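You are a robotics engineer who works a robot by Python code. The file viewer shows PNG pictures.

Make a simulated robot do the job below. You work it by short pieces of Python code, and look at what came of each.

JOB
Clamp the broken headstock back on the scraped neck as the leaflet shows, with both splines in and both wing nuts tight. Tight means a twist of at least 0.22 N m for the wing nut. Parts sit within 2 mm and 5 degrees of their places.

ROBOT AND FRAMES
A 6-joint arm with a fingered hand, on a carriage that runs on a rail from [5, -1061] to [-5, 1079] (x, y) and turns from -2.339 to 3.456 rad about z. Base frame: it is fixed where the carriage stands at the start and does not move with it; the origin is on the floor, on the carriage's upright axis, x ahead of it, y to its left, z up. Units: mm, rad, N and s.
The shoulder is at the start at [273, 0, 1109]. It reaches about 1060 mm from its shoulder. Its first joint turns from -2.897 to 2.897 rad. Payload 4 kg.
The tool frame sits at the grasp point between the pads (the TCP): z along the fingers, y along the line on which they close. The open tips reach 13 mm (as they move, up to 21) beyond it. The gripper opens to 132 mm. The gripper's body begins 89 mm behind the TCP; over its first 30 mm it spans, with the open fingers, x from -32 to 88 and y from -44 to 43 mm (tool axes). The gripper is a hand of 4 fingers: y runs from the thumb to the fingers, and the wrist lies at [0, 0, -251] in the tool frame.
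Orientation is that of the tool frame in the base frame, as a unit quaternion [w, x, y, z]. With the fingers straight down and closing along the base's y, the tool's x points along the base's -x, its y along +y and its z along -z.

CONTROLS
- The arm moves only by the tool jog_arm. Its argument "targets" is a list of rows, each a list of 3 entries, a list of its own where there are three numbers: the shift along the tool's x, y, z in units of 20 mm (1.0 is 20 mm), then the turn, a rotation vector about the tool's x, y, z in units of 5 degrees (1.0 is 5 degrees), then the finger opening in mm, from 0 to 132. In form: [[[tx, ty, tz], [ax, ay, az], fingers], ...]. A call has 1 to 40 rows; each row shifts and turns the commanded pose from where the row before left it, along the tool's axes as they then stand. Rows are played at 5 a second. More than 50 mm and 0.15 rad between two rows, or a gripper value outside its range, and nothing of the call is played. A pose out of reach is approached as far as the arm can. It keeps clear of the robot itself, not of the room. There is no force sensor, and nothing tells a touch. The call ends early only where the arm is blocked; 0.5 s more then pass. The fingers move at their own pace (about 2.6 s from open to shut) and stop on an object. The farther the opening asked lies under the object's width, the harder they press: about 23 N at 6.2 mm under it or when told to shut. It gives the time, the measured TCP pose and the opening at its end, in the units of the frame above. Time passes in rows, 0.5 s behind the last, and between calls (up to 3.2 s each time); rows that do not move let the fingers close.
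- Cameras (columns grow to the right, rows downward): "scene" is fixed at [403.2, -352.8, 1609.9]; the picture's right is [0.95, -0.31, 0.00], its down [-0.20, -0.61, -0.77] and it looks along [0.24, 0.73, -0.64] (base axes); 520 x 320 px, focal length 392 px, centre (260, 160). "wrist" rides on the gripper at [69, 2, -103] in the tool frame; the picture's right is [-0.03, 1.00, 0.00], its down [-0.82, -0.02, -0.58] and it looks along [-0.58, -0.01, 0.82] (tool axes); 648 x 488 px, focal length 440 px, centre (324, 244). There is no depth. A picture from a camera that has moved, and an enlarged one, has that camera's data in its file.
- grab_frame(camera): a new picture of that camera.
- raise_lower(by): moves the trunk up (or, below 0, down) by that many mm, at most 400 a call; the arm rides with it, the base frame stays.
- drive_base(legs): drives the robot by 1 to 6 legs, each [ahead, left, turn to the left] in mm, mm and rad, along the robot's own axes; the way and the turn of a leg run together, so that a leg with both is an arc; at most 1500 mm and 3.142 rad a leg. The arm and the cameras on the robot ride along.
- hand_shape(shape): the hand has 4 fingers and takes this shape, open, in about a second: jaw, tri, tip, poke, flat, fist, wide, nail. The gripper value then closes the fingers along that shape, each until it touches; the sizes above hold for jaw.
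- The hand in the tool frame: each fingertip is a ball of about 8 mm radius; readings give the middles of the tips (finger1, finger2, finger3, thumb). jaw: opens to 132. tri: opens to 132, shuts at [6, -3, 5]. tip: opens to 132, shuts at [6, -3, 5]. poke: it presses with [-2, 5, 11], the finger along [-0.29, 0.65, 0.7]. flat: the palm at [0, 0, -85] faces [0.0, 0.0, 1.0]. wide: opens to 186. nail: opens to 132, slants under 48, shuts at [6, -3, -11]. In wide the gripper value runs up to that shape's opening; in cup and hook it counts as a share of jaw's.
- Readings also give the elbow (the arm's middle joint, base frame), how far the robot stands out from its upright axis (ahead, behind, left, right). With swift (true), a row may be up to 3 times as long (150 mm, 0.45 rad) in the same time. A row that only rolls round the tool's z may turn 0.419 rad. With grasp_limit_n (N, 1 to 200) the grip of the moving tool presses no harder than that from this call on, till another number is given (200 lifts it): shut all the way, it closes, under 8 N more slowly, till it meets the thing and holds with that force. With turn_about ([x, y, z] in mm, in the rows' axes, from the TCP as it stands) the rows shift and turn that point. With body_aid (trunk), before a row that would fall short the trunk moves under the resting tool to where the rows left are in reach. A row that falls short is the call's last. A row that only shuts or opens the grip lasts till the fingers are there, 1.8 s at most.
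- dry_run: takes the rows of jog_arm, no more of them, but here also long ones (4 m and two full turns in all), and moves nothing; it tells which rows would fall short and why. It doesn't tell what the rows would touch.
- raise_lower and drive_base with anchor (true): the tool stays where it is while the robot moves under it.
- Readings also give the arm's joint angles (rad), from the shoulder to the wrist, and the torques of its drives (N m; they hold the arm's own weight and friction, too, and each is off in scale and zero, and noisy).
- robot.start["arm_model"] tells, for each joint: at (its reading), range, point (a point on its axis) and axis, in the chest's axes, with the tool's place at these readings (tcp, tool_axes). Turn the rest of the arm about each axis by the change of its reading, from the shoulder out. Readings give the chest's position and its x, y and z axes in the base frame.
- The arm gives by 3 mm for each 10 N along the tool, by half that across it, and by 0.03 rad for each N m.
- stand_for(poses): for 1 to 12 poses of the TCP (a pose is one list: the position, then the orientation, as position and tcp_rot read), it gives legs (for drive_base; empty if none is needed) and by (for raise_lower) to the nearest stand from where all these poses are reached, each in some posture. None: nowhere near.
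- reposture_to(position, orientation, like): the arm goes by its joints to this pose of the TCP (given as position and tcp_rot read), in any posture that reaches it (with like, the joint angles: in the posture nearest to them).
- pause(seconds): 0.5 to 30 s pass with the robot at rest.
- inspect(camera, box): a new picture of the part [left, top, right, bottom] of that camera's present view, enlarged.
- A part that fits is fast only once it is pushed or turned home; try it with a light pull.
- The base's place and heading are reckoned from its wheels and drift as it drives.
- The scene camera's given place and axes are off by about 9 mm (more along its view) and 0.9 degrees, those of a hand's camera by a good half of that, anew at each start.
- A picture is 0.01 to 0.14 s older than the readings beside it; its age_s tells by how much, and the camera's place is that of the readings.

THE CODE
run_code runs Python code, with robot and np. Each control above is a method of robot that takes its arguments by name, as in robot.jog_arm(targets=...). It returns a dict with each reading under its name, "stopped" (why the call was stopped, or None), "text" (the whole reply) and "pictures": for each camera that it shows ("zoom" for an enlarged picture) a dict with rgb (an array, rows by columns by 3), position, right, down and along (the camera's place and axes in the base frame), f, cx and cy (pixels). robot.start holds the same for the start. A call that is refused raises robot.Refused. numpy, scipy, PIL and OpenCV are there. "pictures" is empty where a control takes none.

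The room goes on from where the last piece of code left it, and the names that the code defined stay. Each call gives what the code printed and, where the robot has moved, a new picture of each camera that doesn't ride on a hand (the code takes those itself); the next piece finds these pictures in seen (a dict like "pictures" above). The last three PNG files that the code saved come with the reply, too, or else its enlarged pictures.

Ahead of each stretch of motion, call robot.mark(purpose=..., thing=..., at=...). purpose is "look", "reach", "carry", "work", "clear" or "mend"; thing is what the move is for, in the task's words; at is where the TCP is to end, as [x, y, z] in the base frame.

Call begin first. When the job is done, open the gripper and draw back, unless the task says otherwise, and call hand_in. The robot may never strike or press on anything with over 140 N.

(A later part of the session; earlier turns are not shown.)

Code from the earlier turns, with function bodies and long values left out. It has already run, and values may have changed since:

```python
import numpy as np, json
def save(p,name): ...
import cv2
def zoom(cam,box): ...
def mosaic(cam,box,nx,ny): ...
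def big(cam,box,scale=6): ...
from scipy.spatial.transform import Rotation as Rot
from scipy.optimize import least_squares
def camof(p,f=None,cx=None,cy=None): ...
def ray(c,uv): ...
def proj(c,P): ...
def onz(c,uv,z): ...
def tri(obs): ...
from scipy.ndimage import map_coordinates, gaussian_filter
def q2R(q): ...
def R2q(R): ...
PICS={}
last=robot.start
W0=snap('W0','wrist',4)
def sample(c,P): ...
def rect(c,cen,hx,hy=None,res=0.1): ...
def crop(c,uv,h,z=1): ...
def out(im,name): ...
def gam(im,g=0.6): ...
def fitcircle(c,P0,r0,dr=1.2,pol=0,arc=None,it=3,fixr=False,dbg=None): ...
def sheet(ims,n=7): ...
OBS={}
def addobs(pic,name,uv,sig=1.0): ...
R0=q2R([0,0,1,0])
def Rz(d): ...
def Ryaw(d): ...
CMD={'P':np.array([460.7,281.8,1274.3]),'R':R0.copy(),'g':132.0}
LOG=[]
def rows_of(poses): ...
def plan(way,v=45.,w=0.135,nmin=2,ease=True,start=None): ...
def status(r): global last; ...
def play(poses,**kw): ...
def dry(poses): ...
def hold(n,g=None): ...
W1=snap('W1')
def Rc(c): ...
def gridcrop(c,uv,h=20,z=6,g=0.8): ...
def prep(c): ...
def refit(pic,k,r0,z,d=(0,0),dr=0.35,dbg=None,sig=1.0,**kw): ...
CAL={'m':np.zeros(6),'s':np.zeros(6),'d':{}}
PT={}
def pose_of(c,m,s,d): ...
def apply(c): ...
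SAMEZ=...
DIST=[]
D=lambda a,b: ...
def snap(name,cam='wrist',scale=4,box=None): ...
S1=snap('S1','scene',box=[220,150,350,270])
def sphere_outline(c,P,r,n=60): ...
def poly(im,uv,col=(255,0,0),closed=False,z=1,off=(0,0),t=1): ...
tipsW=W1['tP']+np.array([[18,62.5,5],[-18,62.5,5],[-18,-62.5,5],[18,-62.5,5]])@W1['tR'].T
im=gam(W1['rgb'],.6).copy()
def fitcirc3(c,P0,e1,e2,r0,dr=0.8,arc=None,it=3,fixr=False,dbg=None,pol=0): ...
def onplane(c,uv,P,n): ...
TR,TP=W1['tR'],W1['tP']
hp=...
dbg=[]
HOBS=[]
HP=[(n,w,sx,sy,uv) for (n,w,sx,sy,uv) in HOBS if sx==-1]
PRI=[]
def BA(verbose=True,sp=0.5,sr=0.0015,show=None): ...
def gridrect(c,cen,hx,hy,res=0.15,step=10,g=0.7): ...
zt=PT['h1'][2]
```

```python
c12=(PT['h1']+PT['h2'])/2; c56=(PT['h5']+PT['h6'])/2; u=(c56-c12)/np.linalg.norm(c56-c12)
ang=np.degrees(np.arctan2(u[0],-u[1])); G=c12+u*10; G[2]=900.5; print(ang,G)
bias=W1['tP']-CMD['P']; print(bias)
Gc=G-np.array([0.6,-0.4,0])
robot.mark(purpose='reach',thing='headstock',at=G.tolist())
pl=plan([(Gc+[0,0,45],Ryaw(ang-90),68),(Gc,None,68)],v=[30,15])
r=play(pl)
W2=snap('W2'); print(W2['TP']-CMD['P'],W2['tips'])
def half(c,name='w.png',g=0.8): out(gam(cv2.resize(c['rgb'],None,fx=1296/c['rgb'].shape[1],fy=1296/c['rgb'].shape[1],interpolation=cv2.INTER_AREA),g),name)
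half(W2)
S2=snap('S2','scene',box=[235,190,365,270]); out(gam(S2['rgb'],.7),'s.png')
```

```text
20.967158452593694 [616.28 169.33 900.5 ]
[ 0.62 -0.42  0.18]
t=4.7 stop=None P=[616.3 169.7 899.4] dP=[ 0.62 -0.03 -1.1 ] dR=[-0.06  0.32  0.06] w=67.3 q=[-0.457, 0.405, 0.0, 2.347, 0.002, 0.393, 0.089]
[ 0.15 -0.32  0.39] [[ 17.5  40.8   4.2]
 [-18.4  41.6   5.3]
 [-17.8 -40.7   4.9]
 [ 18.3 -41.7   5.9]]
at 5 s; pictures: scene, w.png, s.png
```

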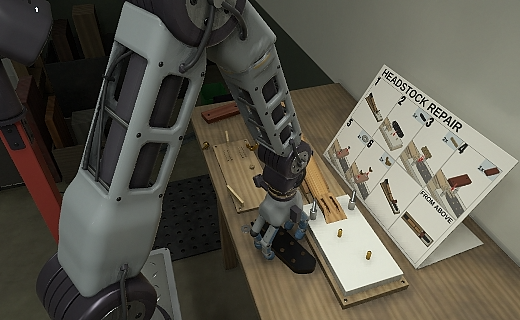

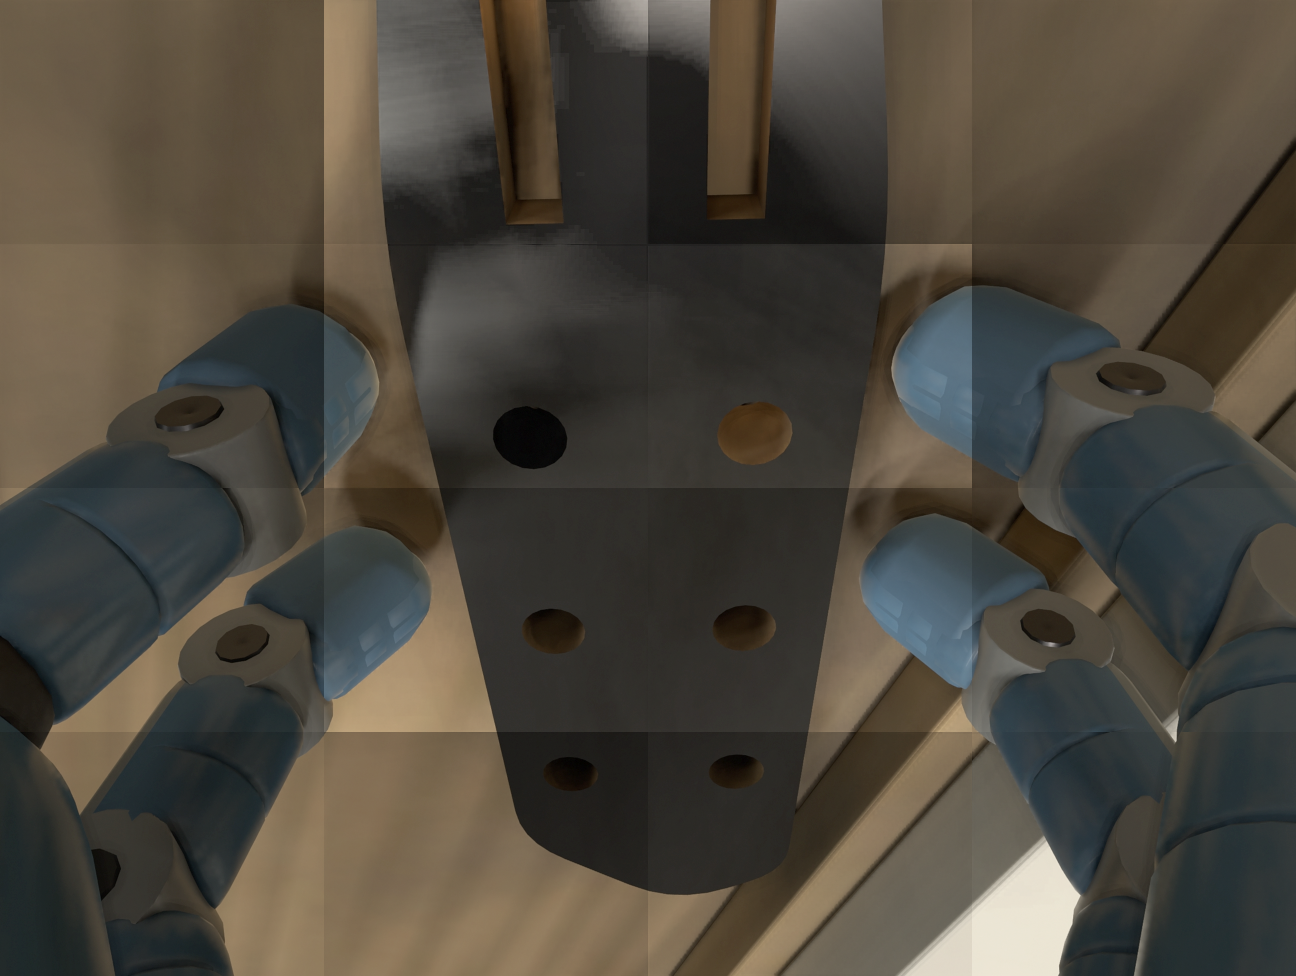

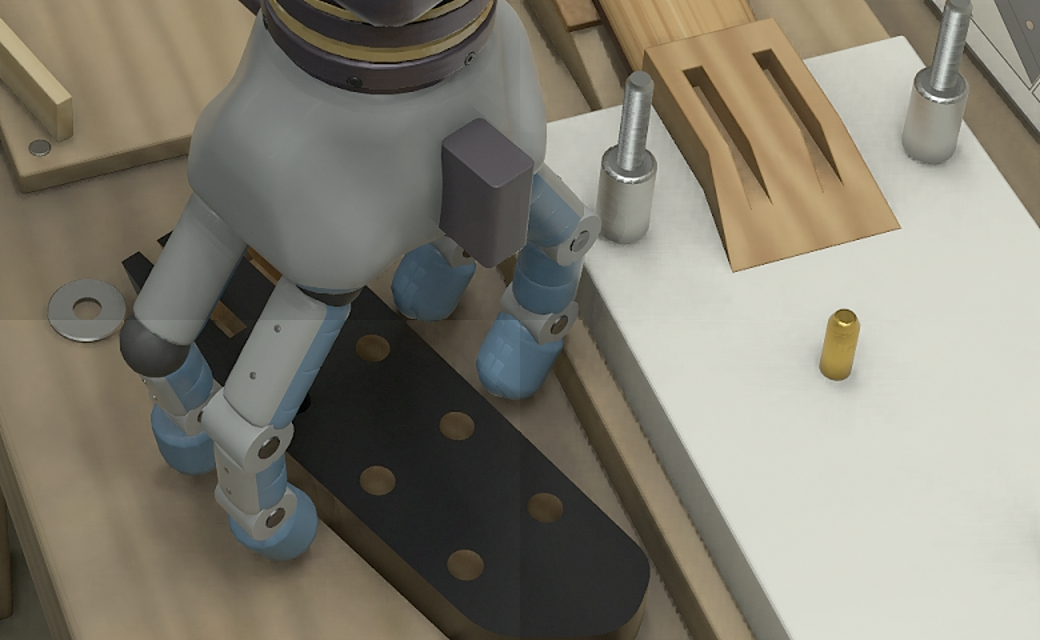

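```python
RAD={**{f'h{i}':5 for i in range(1,7)},'pin1':2.45,'pin2':2.45,'studL':3.0,'studR':3.0,'washA':11.7,'scr1':3.5,'scr2':3.5,'scr3':3.5,'scr4':3.5}
def track(c,ks,dr=1.2,sig=1.0,add=True,name='dbg.png',P0=None,**kw):
    dbg=[];o={}
    for k in ks:
        p0=PT[k] if P0 is None else P0[k]
        P,r,res=fitcircle(c,p0,RAD[k],dr=dr,dbg=dbg,**kw); print(k,P-p0,round(r,2),round(res,3)); o[k]=proj(c,P)
        if add: addobs(c['name'],k,o[k],sig)
    if name: out(sheet(dbg,6),name)
    return o
HS=[f'h{i}' for i in range(1,7)]
track(W2,HS,name=None)
BA(show=['h1','h6','pin1','pin2','studL','studR'])
print([W2['tR'].T@(PT[k]-W2['tP']) for k in ('h1','h2','h5','h6')])
```

```text
h1 [-0.45  0.2   0.  ] 4.97 0.002
h2 [-0.31  0.41  0.  ] 5.0 0.014
h3 [-0.15 -0.03  0.  ] 4.99 0.012
h4 [0.01 0.2  0.  ] 4.99 0.012
h5 [ 0.16 -0.31  0.  ] 4.99 0.017
h6 [ 0.34 -0.08  0.  ] 4.99 0.018
cost 17.4 mount [4.17 0.4  2.72] [-0.11 -0.3  -0.19] sd [0.32 0.4  3.04] [0.09 0.08 0.15] scene [-5.83 -4.73  7.54] [-0.33  0.06  0.31] h [  8.1   66.08 -20.2 ]
S0 rms 0.3 worst slLa 0.6 
W0 rms 0.34 worst pin2 0.8 (array([ 0.4 , -0.08, -0.05]), array([ 0.03, -0.04, -0.05]))
W1 rms 0.51 worst pin2 1.4 (array([-0.58,  0.47,  0.41]), array([-0.03,  0.02,  0.22]))
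W2 rms 0.19 worst h6 0.3 (array([ 0.21, -0.36, -0.41]), array([ 0.04,  0.  , -0.15]))
pin1 [738.79 119.89 947.78] [0.46 0.57 3.08]
pin2 [768.89  48.01 947.78] [0.54 0.63 3.08]
studL [703.77 186.77 986.23] [0.42 0.5  3.07]
studR [803.77 187.16 986.23] [0.43 0.69 3.07]
h1 [598.49 173.59 901.36] [0.4  0.43 3.06]
h6 [652.42 117.21 901.37] [0.42 0.45 3.06]
[array([ 10.56, -14.74,  -0.85]), array([10.54, 15.25, -0.91]), array([-61.44, -14.75,  -0.82]), array([-61.46,  15.25,  -0.88])]
at 5 s; pictures: none, as the robot has not moved
```

```python
r=play(hold(1,48))
W3=snap('W3',scale=2); print(W3['tips'])
o=track(W3,HS,add=False,name=None)
HM=np.array([[-15,0,0],[15,0,0],[-15,-36,0],[15,-36,0],[-15,-72,0],[15,-72,0]],float) # headstock frame: origin between h1,h2 on the top face
def pnp(obs,R,t,prior=None):
    """obs: list of (cam, model point, uv); refine pose"""
    def f(x):
        Rr=Rot.from_rotvec(x[3:]).as_matrix()@R
        e=[(proj(c,Rr@np.asarray(m,float)+t+x[:3])-uv)/0.5 for c,m,uv in obs]
        if prior is not None: e.append(x/prior)
        return np.concatenate(e)
    s=least_squares(f,np.zeros(6),loss='soft_l1',f_scale=2); x=s.x
    return Rot.from_rotvec(x[3:]).as_matrix()@R,t+x[:3],np.sqrt(np.mean(s.fun**2))*0.5
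Rh,th_,e=pnp([(W3,HM[i],o[k]) for i,k in enumerate(HS)],Rz(ang),(PT['h1']+PT['h2'])/2)
print(Rot.from_matrix(Rh).as_euler('xyz',degrees=True),th_,e)
HinT=(W3['tR'].T@Rh,W3['tR'].T@(th_-W3['tP'])); print(HinT)
```

```text
t=6.0 stop=None P=[616.  169.7 899.4] dP=[ 0.32 -0.03 -1.1 ] dR=[-0.03  0.16  0.06] w=50.2 q=[-0.459, 0.403, 0.0, 2.347, 0.002, 0.391, 0.087]
[[ 17.6  32.6   4.8]
 [-17.8  32.9   4.9]
 [-18.  -33.4   5.2]
 [ 18.  -33.5   5.1]]
h1 [-0.74 -0.48  0.  ] 4.98 0.014
h2 [-0.53 -0.26  0.  ] 5.03 0.018
h3 [-0.52 -0.58  0.  ] 4.93 0.022
h4 [-0.31 -0.42  0.  ] 4.97 0.021
h5 [-0.32 -0.63  0.  ] 4.92 0.022
h6 [-0.13 -0.5   0.  ] 4.93 0.03
[ 0.18 -0.11 21.36] [611.66 179.16 902.27] 0.05443265734322379
(array([[ 0.,  1., -0.],
       [ 1., -0., -0.],
       [-0., -0., -1.]]), array([10.49, -0.21, -1.32]))
at 6 s; pictures: scene, 149_zoom.png, 150_zoom.png, 151_zoom.png
```

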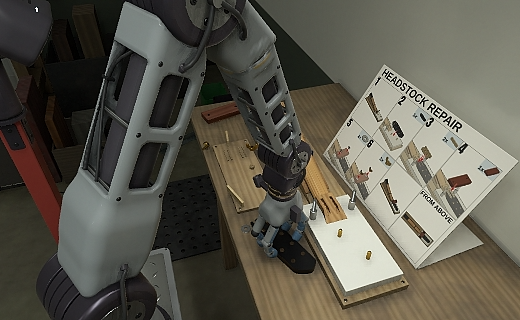

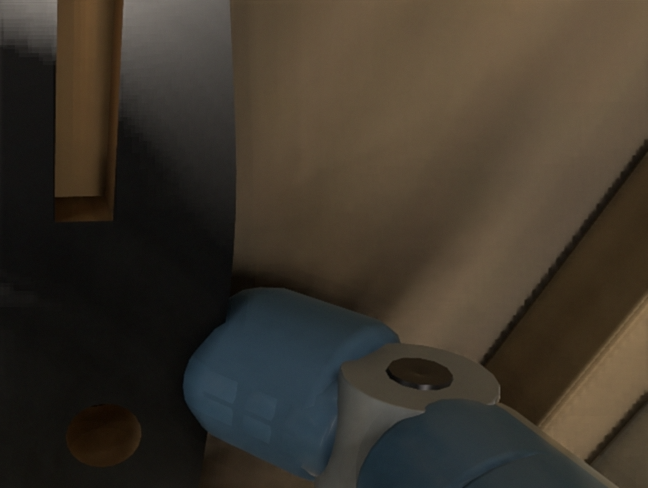

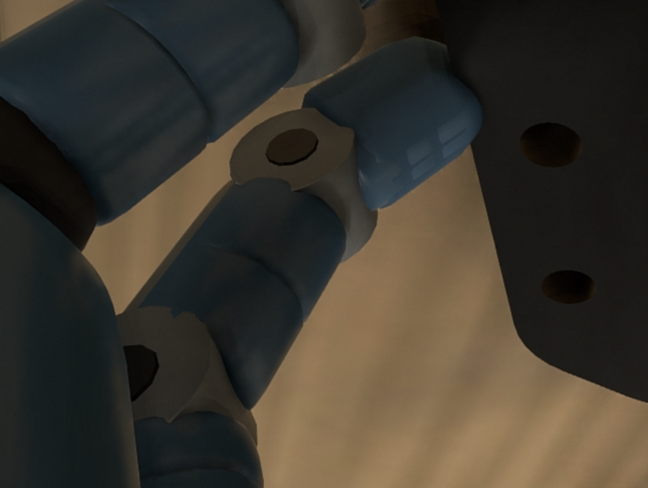

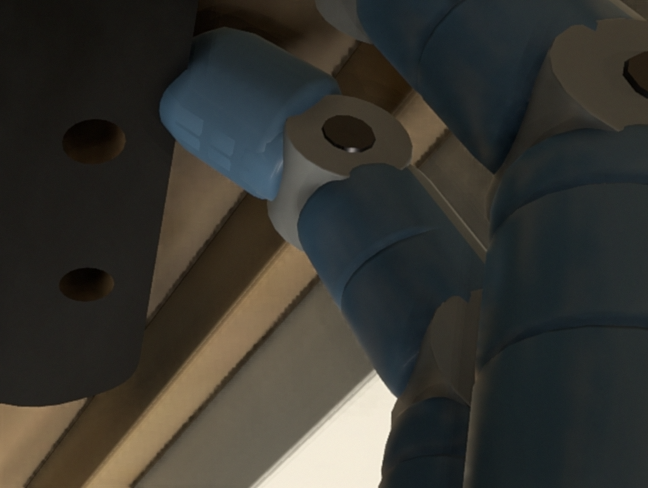

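```python
S3=snap('S3','scene',box=[245,215,310,255])
def tipsov(c,w,im,z=1,tips=None,r=8,off=(0,0)):
    for t in (w['tips'] if tips is None else tips):
        poly(im,sphere_outline(c,w['tP']+w['tR']@np.array(t,float),r),z=z,off=off)
tp=lambda y:[[18,y,5],[-18,y,5],[-18,-y,5],[18,-y,5]]
a=gam(W3['rgb'],.55).copy(); tipsov(W3,W3,a,tips=tp(33.1))
b=gam(cv2.resize(W2['rgb'],None,fx=.5,fy=.5,interpolation=cv2.INTER_AREA),.55).copy(); tipsov(W2,W2,b,z=.5,tips=tp(41.5))
out(np.vstack([a[230:730],b[230:730]]),'a.png')
s=gam(cv2.resize(S3['rgb'],None,fx=2.5,fy=2.5,interpolation=cv2.INTER_CUBIC),.55).copy(); tipsov(S3,W3,s,z=2.5,tips=tp(33.1)); out(s,'b.png')
print(LOG[-2][3]['joint torques'],LOG[-1][3]['joint torques'])
```

```text
[-0.4, -17.8, -0.54, -4.01, 0.04, -0.05, 0.04] [-0.64, -17.78, -0.57, -4.58, -0.12, 0.07, 0.17]
at 6 s; pictures: a.png, b.png
```

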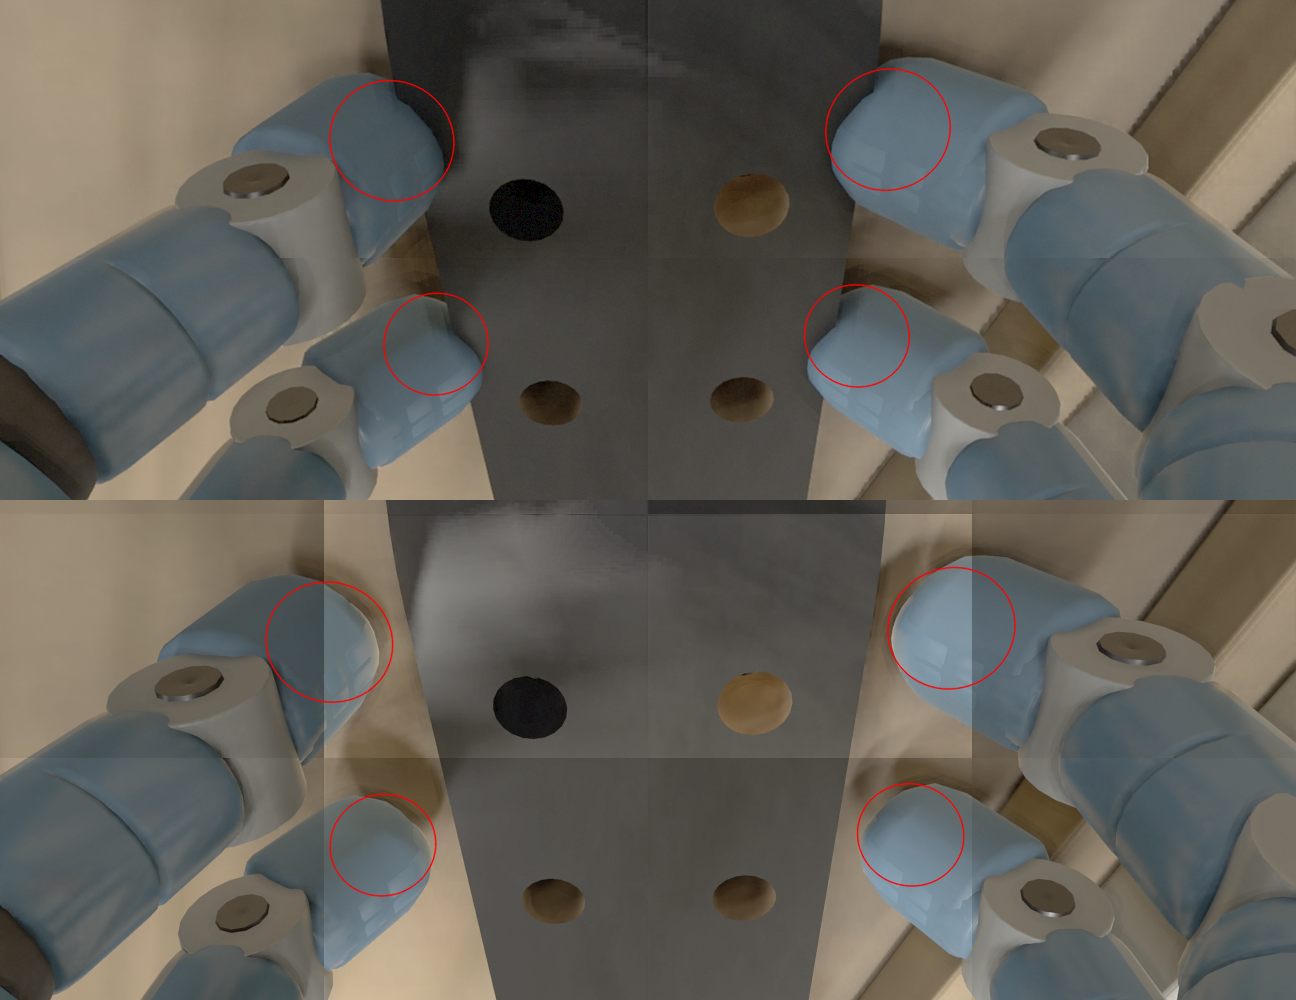

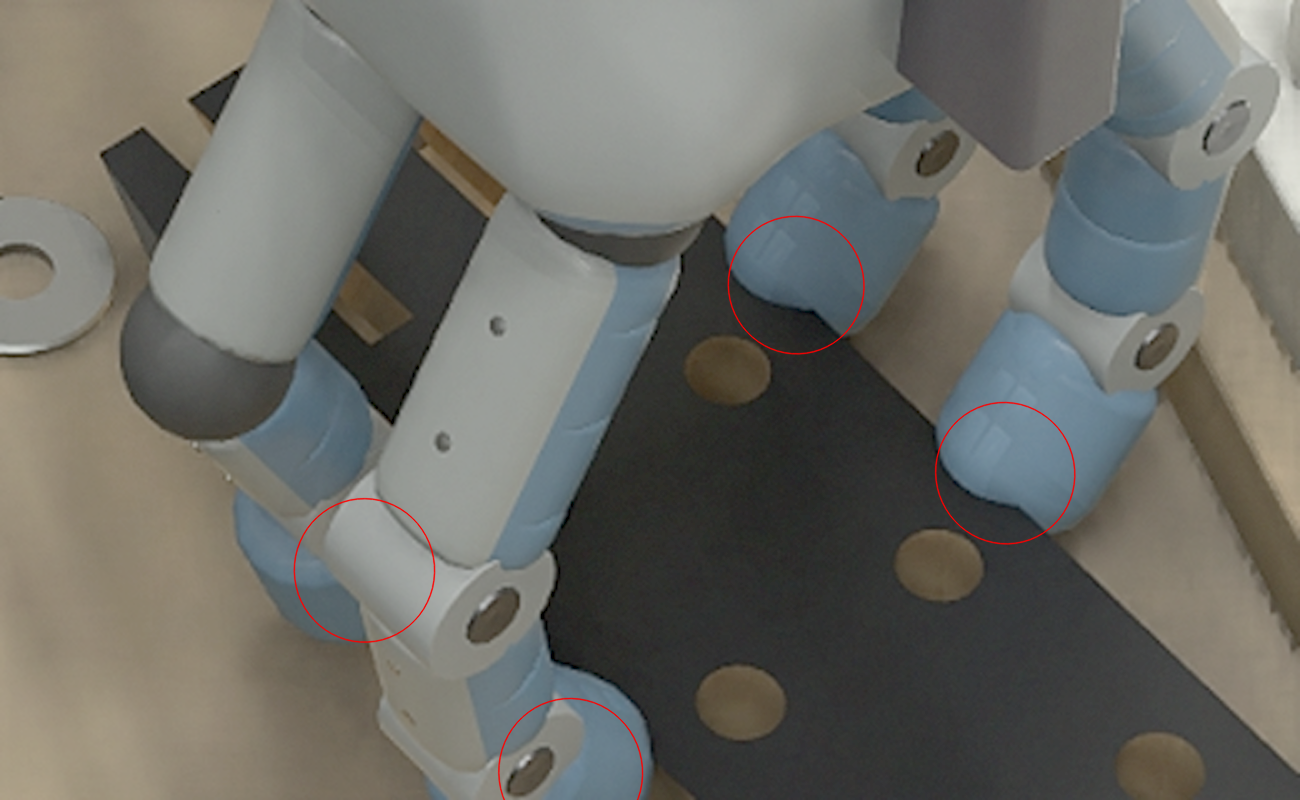

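```python
S3b=snap('S3b','scene',box=[260,130,325,210])
q=last['joint angles']; print(q)
Wr=W3['tP']+W3['tR']@np.array([0,0,-251.3]); a1=-q[0]; ax6=np.array([-np.sin(a1),np.cos(a1),0])
s=gam(cv2.resize(S3b['rgb'],None,fx=2,fy=2,interpolation=cv2.INTER_CUBIC),.6).copy()
poly(s,proj(S3b,np.array([Wr-ax6*90,Wr+ax6*60])),z=2)
for d in range(-90,61,10): poly(s,sphere_outline(S3b,Wr+ax6*d,0.5),z=2,col=(0,255,0))
out(s,'a.png')
```

```text
[-0.459, 0.403, 0.0, 2.347, 0.002, 0.391, 0.087]
at 6 s; pictures: a.png
```

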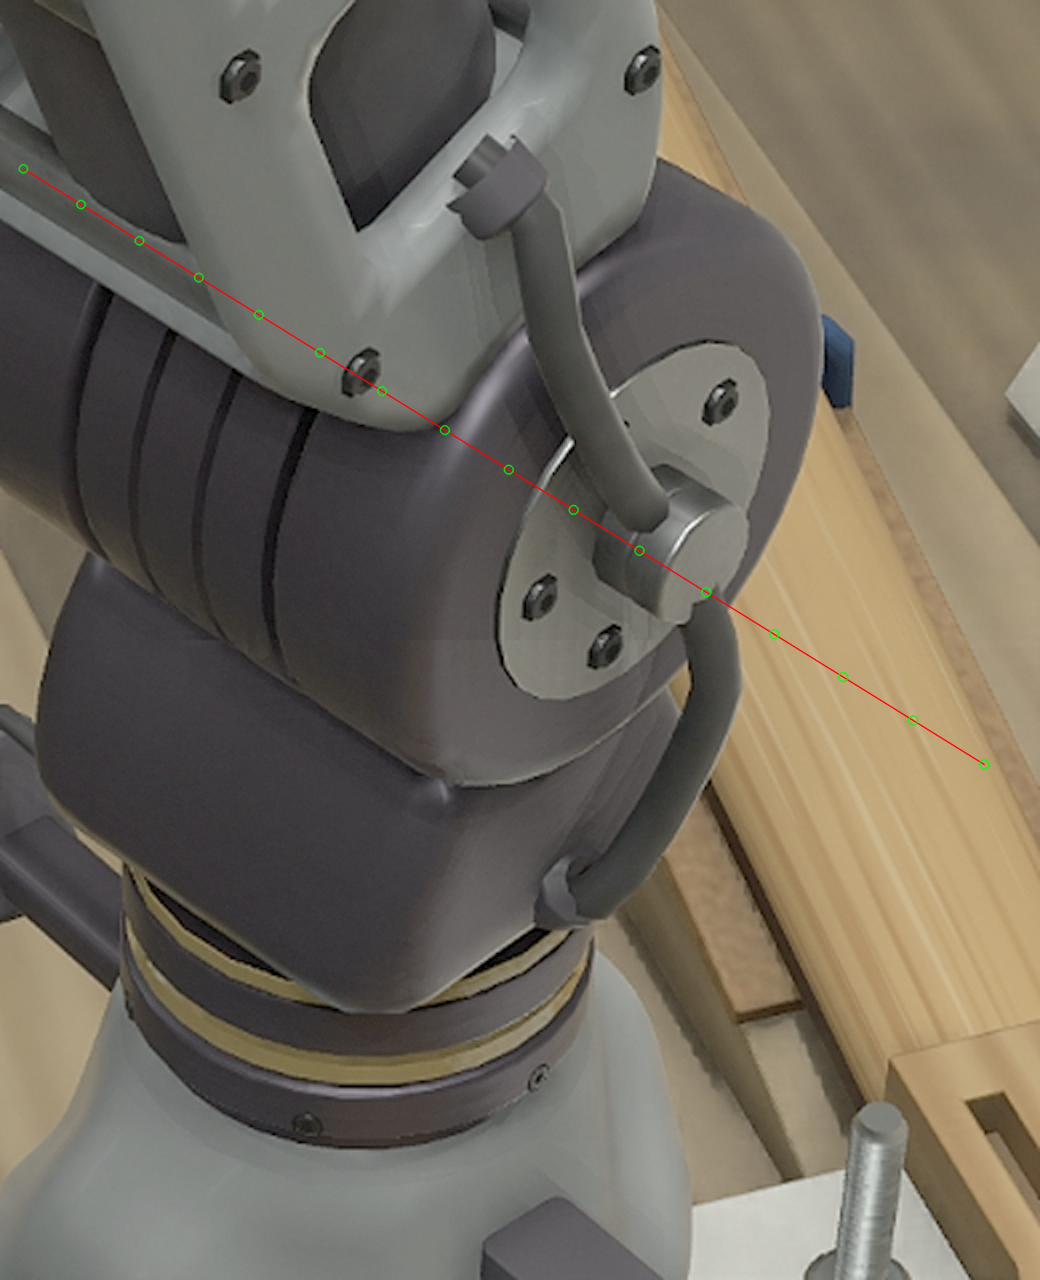

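```python
e1=np.array([0,0,1.]); e2=np.cross(ax6,e1)
dbg=[]
P0=onplane(S3b,(318,260),Wr+ax6*(-43),ax6)
print(Wr,P0)
def wristcap(S,W,q,uv,dbg,off=43):
    Wr=W['tP']+W['tR']@np.array([0,0,-251.3]); a1=-q[0]; ax=np.array([-np.sin(a1),np.cos(a1),0])
    P0=onplane(S,uv,Wr-ax*off,ax)
    rr=np.linalg.norm(onplane(S,np.array(uv)+[(735-636)/2,(342-520)/2],Wr-ax*off,ax)-P0)
    P,r=fitcirc3(S,P0,np.array([0,0,1.]),np.cross(ax,[0,0,1.]),rr,dr=1.5,dbg=dbg)
    return P,r,Wr,ax
P,r_,Wr,ax=wristcap(S3b,W3,q,(318,260),dbg); print(P,r_)
o_,d_=ray(S3b,proj(S3b,P)); n_=np.cross(ax,[0,0,1.]); X=o_+d_*((Wr-o_)@n_)/(d_@n_); print('along',(X-Wr)@ax,'dz',X[2]-Wr[2])
out(dbg[0],'dbg.png')
mz=CAL['m'][2]+(X[2]-Wr[2]); print(mz)
PRI[:]=[lambda m,s,X:(m[2]-mz)/0.7]
BA(show=['h1','h6','pin1','pin2','studL','studR','scarfL','slLa'])
def inhand_H(W):
    P0={k:W['tP']+W['tR']@(HinT[0]@HM[i]+HinT[1]) for i,k in enumerate(HS)}
    o=track(W,HS,add=False,name=None,P0=P0)
    Rh,t,e=pnp([(W,HM[i],o[k]) for i,k in enumerate(HS)],W['tR']@HinT[0],W['tP']+W['tR']@HinT[1])
    print('world',Rot.from_matrix(Rh).as_euler('xyz',degrees=True),t,round(e,2))
    return (W['tR'].T@Rh,W['tR'].T@(t-W['tP'])),Rh,t
HinT=(HinT[0],HinT[1]+np.array([0,0,CAL['m'][2]-2.72]))
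HinT,_,_=inhand_H(W3); print(HinT[1])
robot.mark(purpose='carry',thing='headstock',at=[754,110,940])
r=play(plan([(CMD['P']+[0,0,22],None,None)],v=10))
W4=snap('W4',scale=2); H4,_,_=inhand_H(W4); print(H4[1],Rot.from_matrix(H4[0]@HinT[0].T).as_rotvec(degrees=True)); half(W4)
```

```text
[ 615.99  169.84 1152.27] [ 630.61  129.1  1161.63]
[ 630.71  129.15 1161.09] 22.576904128463916
along -39.21580215831728 dz 3.631862067162956
6.354505398094946
cost 18.1 mount [4.16 0.4  6.17] [-0.11 -0.3  -0.19] sd [0.32 0.4  0.68] [0.09 0.08 0.15] scene [-5.77 -4.7   4.24] [-0.33  0.07  0.31] h [  8.11  66.07 -16.77]
S0 rms 0.3 worst slLa 0.6 
W0 rms 0.34 worst pin2 0.8 (array([ 0.39, -0.07, -0.05]), array([ 0.03, -0.04, -0.05]))
W1 rms 0.52 worst pin2 1.4 (array([-0.56,  0.47,  0.42]), array([-0.03,  0.02,  0.22]))
W2 rms 0.19 worst h6 0.3 (array([ 0.21, -0.37, -0.4 ]), array([ 0.04,  0.  , -0.15]))
pin1 [738.79 119.88 944.34] [0.46 0.57 0.85]
pin2 [768.89  47.99 944.33] [0.54 0.62 0.85]
studL [703.77 186.76 982.79] [0.42 0.5  0.83]
studR [803.77 187.15 982.79] [0.43 0.69 0.83]
h1 [598.48 173.58 897.92] [0.4  0.43 0.8 ]
h6 [652.41 117.2  897.93] [0.42 0.45 0.8 ]
scarfL [726.82 160.25 921.86] [0.43 0.55 0.85]
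slLa [739.01 224.83 937.54] [0.47 0.57 0.85]
h1 [ 0.01 -0.02  0.  ] 4.94 0.014
h2 [-0.01 -0.    0.  ] 4.98 0.018
h3 [0. 0. 0.] 4.89 0.02
h4 [ 0.02 -0.    0.  ] 4.93 0.021
h5 [-0.02 -0.01  0.  ] 4.89 0.022
h6 [ 0.02 -0.01  0.  ] 4.9 0.024
world [ 0.18 -0.1  21.36] [611.66 179.15 898.82] 0.06
[10.48 -0.21  2.14]
t=7.1 stop=None P=[616.3 168.7 920.8] dP=[ 0.62 -1.03 -1.7 ] dR=[-0.03  0.16  0.06] w=50.6 q=[-0.459, 0.351, 0.0, 2.34, 0.002, 0.452, 0.087]
h1 [-0.03  0.13  0.  ] 4.93 0.019
h2 [-0.11  0.13  0.  ] 4.95 0.019
h3 [-0.07  0.4   0.  ] 4.86 0.02
h4 [-0.19  0.41  0.  ] 4.91 0.029
h5 [-0.18  0.77  0.  ] 4.83 0.021
h6 [-0.34  0.8   0.  ] 4.84 0.039
world [ 0.58 -0.05 21.37] [613.35 179.11 920.4 ] 0.06
[10.49 -0.23  2.36] [ 0.06  0.31 -0.04]
at 7 s; pictures: scene, dbg.png, w.png
```

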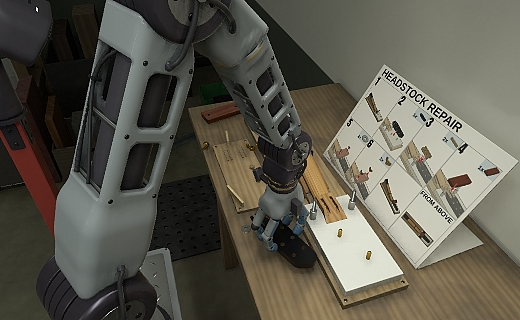

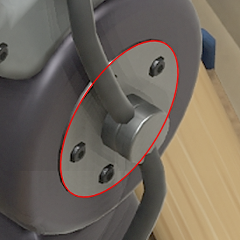

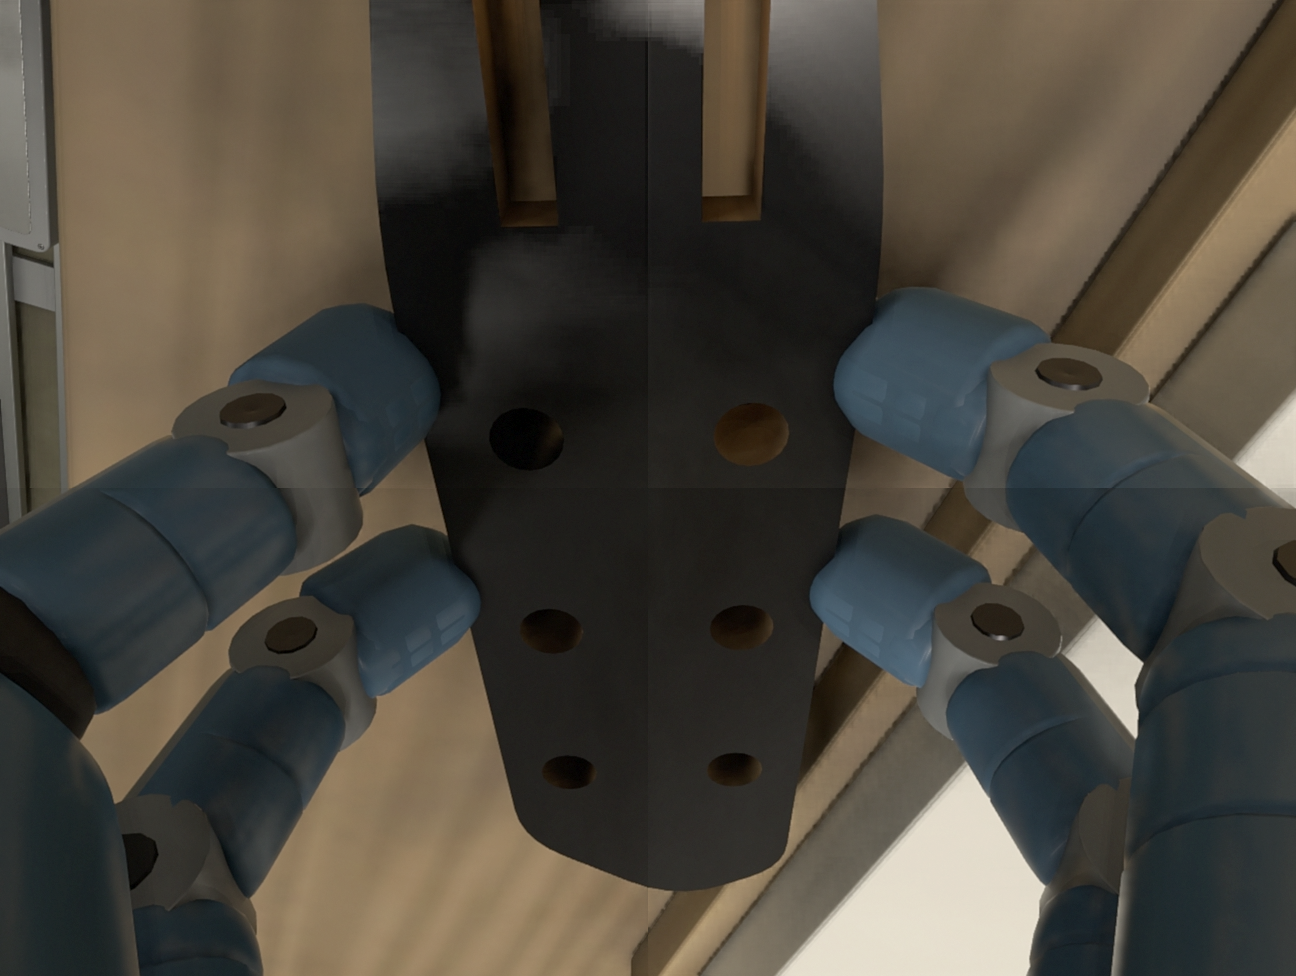

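```python
HinT=H4
jig=0.15; Rj=Rz(jig)
HO=(PT['pin1']+PT['pin2'])/2+Rj@np.array([0,36,0]); ZPL=PT['scarfL'][2]-0.3; HO[2]=ZPL+16; print(HO)
def tool_for(Robj,tobj,inT):
    R=Robj@inT[0].T; return tobj-R@inT[1],R
Pf,Rf=tool_for(Rj,HO,HinT); print(Pf,Rot.from_matrix(Rf@R0.T).as_euler('xyz',degrees=True))
Rf=Rot.from_rotvec([0,-0.15,0],degrees=True).as_matrix()@Rf
Pf=Pf-np.array([0.5,-0.2,0])
P=CMD['P']
pl=plan([([P[0]+4,P[1]-6,995],None,None),([690,128,1014],Ryaw(-80),None),(Pf+[-3,0,62],Rf,None),(Pf+[0,0,28],Rf,None)],v=[22,25,25,14])
for p,_,_ in pl: print(p,end=' ')
r=play(pl)
W5=snap('W5'); H5,Rh,t=inhand_H(W5); print(H5[1],W5['TP']-CMD['P']); half(W5)
S5=snap('S5','scene',box=[290,190,420,310]); out(gam(S5['rgb'],.7),'s.png')
```

```text
[753.75 119.94 937.56]
[753.99 109.47 940.02] [ -0.14  -0.54 -89.99]
[615.74 169.63 933.52] [616.17 168.92 954.16] [617.28 167.18 975.96] [618.96 164.72 991.45] [ 624.97  159.99 1000.44] [ 644.45  149.2  1007.69] [ 670.13  136.53 1012.57] [ 693.83  126.59 1013.93] [ 721.02  117.78 1011.22] [ 744.73  111.02 1005.79] [751.32 109.67 998.77] [752.82 109.67 987.04] [753.41 109.67 974.77] [753.49 109.67 968.02] t=10.3 stop=None P=[753.2 110.2 967. ] dP=[-0.29  0.53 -1.02] dR=[-0.03 -0.24  0.07] w=50.6 q=[-0.23, 0.438, 0.0, 1.988, -0.014, 0.712, 0.239]
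h1 [0.03 0.04 0.  ] 4.95 0.011
h2 [-0.    0.07  0.  ] 4.98 0.011
h3 [0.04 0.09 0.  ] 4.93 0.018
h4 [0.02 0.11 0.  ] 4.96 0.02
h5 [0.06 0.11 0.  ] 4.94 0.02
h6 [0.03 0.14 0.  ] 4.96 0.019
world [ 0.02 -0.33  0.39] [753.42 120.32 965.38] 0.04
[10.49 -0.22  2.45] [ 0.18  0.19 -0.09]
at 10 s; pictures: scene, w.png, s.png
```

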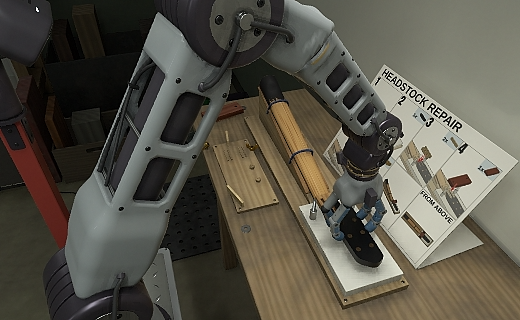

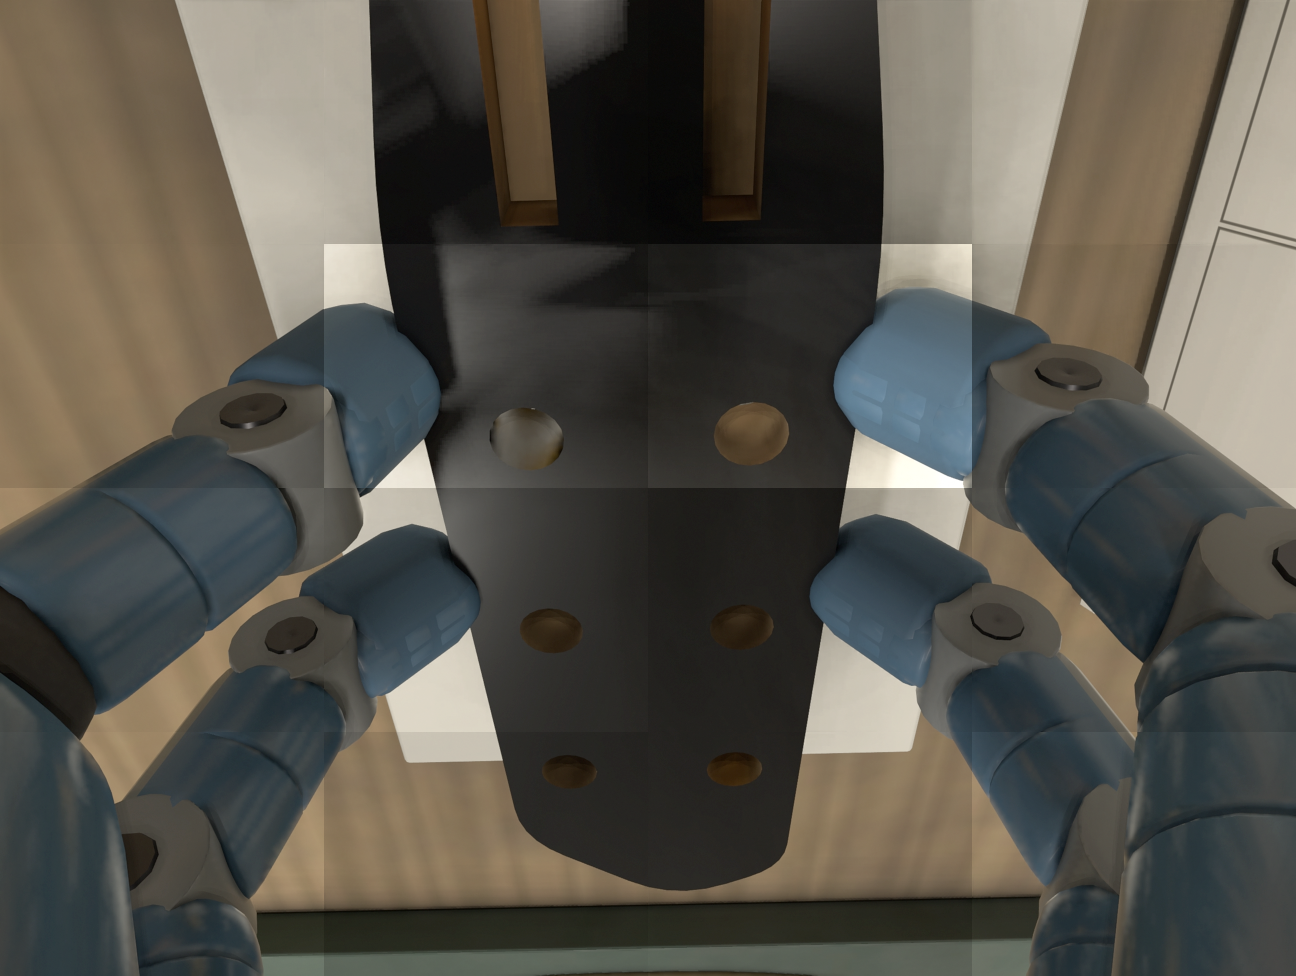

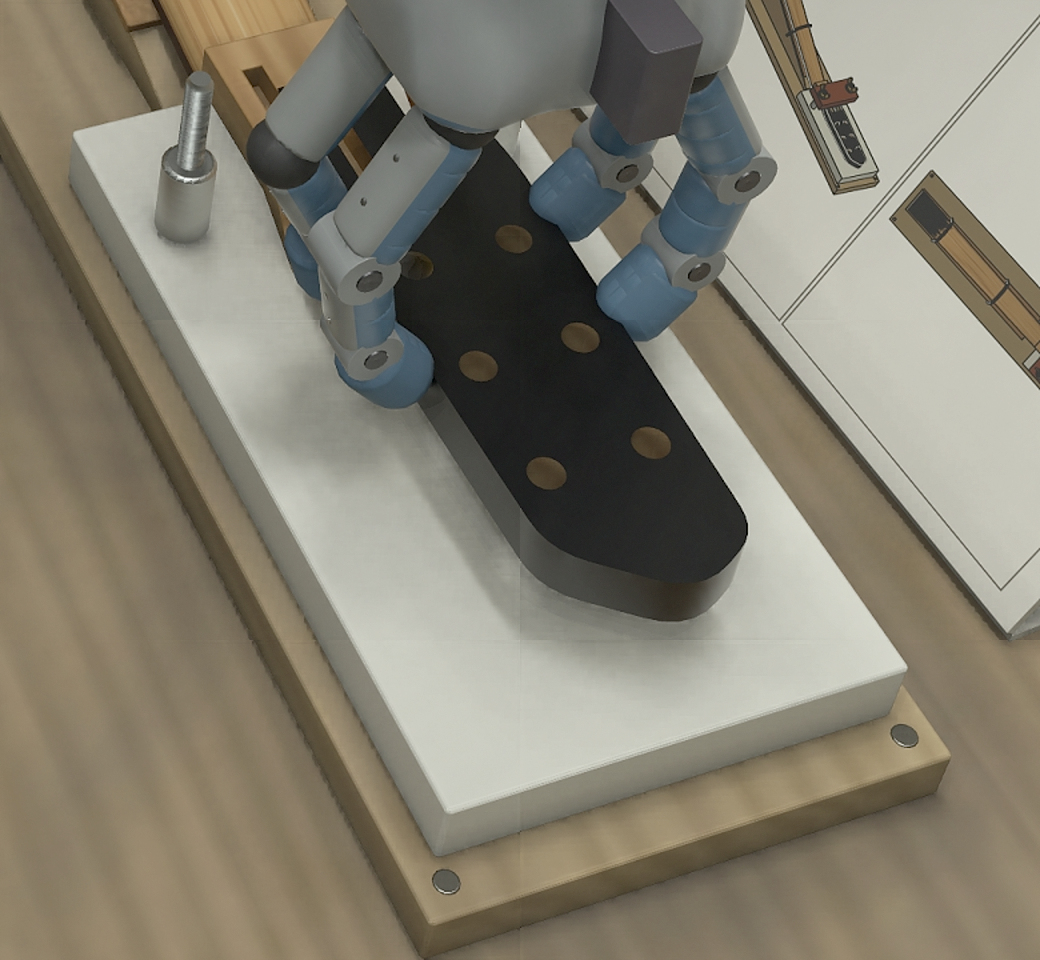

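```python
P0={k:Rh@HM[i]+t for i,k in enumerate(HS)}
oS=track(S5,HS[1:],add=False,name=None,P0=P0); oW=track(W5,HS,add=False,name=None,P0=P0)
for k in HS[1:]:
    addobs('S5','c'+k,oS[k]); addobs('W5','c'+k,oW[k])
DIST+= [('ch3','ch4',30,.05),('ch2','ch6',72,.05),('ch5','ch6',30,.05),('ch3','ch5',36,.05)]
BA(show=['pin1','pin2']+['c'+k for k in HS])
H5,Rh,t=inhand_H(W5)
print('h1',Rh@(HM[0]+[0,0,-16])+t,'pin1',PT['pin1'],'h6',Rh@(HM[5]+[0,0,-16])+t,PT['pin2'])
out(np.hstack([gridrect(c,[754,100,ZPL],80,145,.3) for c in (W0,W1,W5)]),'a.png')
```

```text
h2 [-0.01 -0.42  0.  ] 4.98 0.027
h3 [-0.12 -0.33  0.  ] 4.98 0.019
h4 [-0.13 -0.42  0.  ] 4.97 0.022
h5 [-0.25 -0.34  0.  ] 4.98 0.022
h6 [-0.28 -0.45  0.  ] 4.98 0.021
h1 [ 0. -0.  0.] 4.95 0.012
h2 [-0.  0.  0.] 4.98 0.008
h3 [-0.    0.01  0.  ] 4.93 0.018
h4 [0. 0. 0.] 4.96 0.019
h5 [-0.01 -0.    0.  ] 4.95 0.02
h6 [ 0. -0.  0.] 4.96 0.019
cost 18.7 mount [4.14 0.41 6.17] [-0.1  -0.3  -0.21] sd [0.32 0.38 0.68] [0.09 0.07 0.13] scene [-5.28 -4.67  4.34] [-0.34  0.08  0.35] h [  8.12  66.05 -16.79]
S0 rms 0.31 worst slLa 0.6 
W0 rms 0.34 worst pin2 0.8 (array([ 0.37, -0.06, -0.05]), array([ 0.03, -0.05, -0.03]))
W1 rms 0.53 worst pin2 1.5 (array([-0.54,  0.53,  0.46]), array([-0.03,  0.02,  0.24]))
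W2 rms 0.18 worst h6 0.2 (array([ 0.21, -0.32, -0.35]), array([ 0.04,  0.  , -0.14]))
S5 rms 0.21 worst ch2 0.3 
W5 rms 0.07 worst ch6 0.1 (array([-0.  , -0.12, -0.08]), array([ 0.02, -0.  , -0.04]))
pin1 [738.82 120.01 944.38] [0.42 0.5  0.84]
pin2 [768.97  48.15 944.38] [0.48 0.54 0.84]
ch2 [768.44 120.27 965.34] [0.4  0.5  0.84]
ch3 [738.67  84.12 965.19] [0.4  0.47 0.83]
ch4 [768.67  84.28 965.33] [0.4  0.51 0.84]
ch5 [738.89  48.12 965.16] [0.42 0.47 0.84]
ch6 [768.9   48.27 965.3 ] [0.42 0.5  0.84]
h1 [0.03 0.02 0.  ] 4.95 0.011
h2 [0.   0.07 0.  ] 4.97 0.011
h3 [0.07 0.08 0.  ] 4.92 0.018
h4 [0.04 0.12 0.  ] 4.96 0.02
h5 [0.09 0.11 0.  ] 4.94 0.021
h6 [0.06 0.16 0.  ] 4.96 0.02
world [ 0.04 -0.32  0.37] [753.43 120.19 965.29] 0.04
h1 [738.52 120.1  949.2 ] pin1 [738.82 120.01 944.38] h6 [768.99  48.3  949.32] [768.97  48.15 944.38]
at 10 s; pictures: a.png
```

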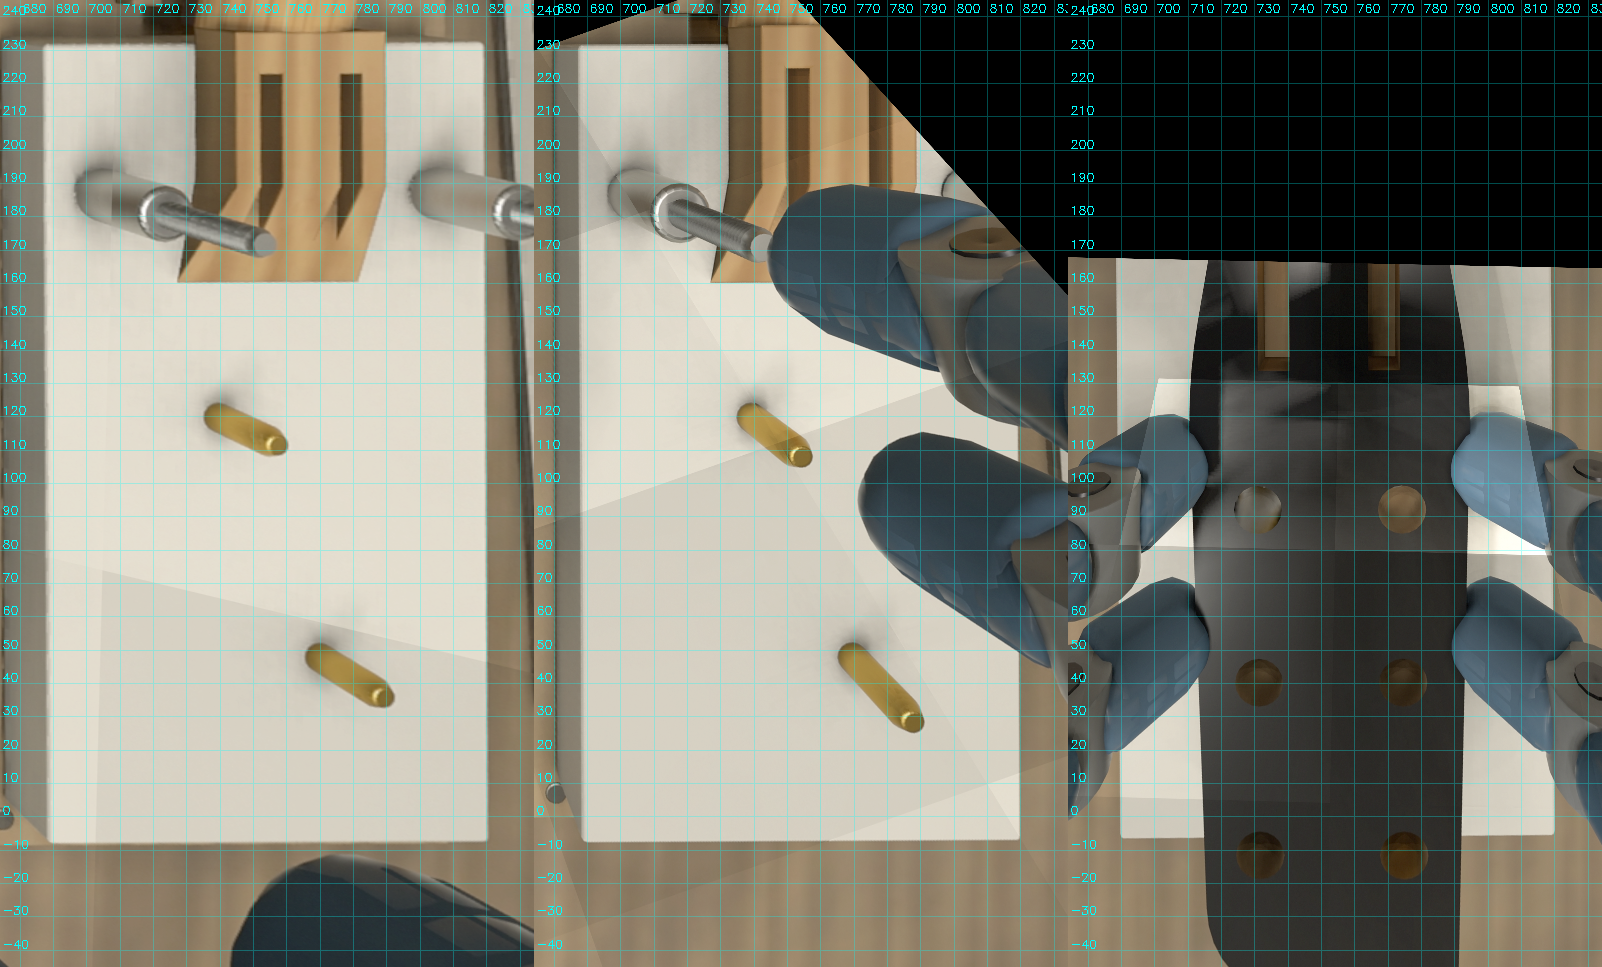

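```python
r=play(plan([(CMD['P']+[0.2,-0.2,-28],Rz(-0.15)@CMD['R'],None)],v=6))
print(r['joint torques'])
W6=snap('W6'); H6,Rh,t=inhand_H(W6); print(H6[1],W6['TP']-CMD['P']); half(W6)
S6=snap('S6','scene',box=[290,190,420,310]); out(gam(S6['rgb'],.7),'s.png')
```

```text
t=11.9 stop=None P=[754.4 110.  940.8] dP=[0.71 0.53 0.78] dR=[-0.03 -0.24  0.22] w=50.6 q=[-0.229, 0.487, 0.0, 2.004, -0.016, 0.649, 0.241]
[-0.03, -21.37, -0.62, -6.28, -0.02, 0.14, -0.02]
h1 [-0.04 -0.2   0.  ] 5.11 0.076
h2 [0.01 0.06 0.  ] 4.97 0.015
h3 [0.06 0.04 0.  ] 4.96 0.016
h4 [0.04 0.1  0.  ] 4.97 0.013
h5 [0.1  0.06 0.  ] 4.97 0.017
h6 [0.07 0.01 0.  ] 5.05 0.117
world [ 0.1  -0.28  0.4 ] [754.62 119.55 938.16] 0.66
[10.48 -0.24  2.35] [ 1.19 -0.38  0.59]
at 12 s; pictures: scene, w.png, s.png
```

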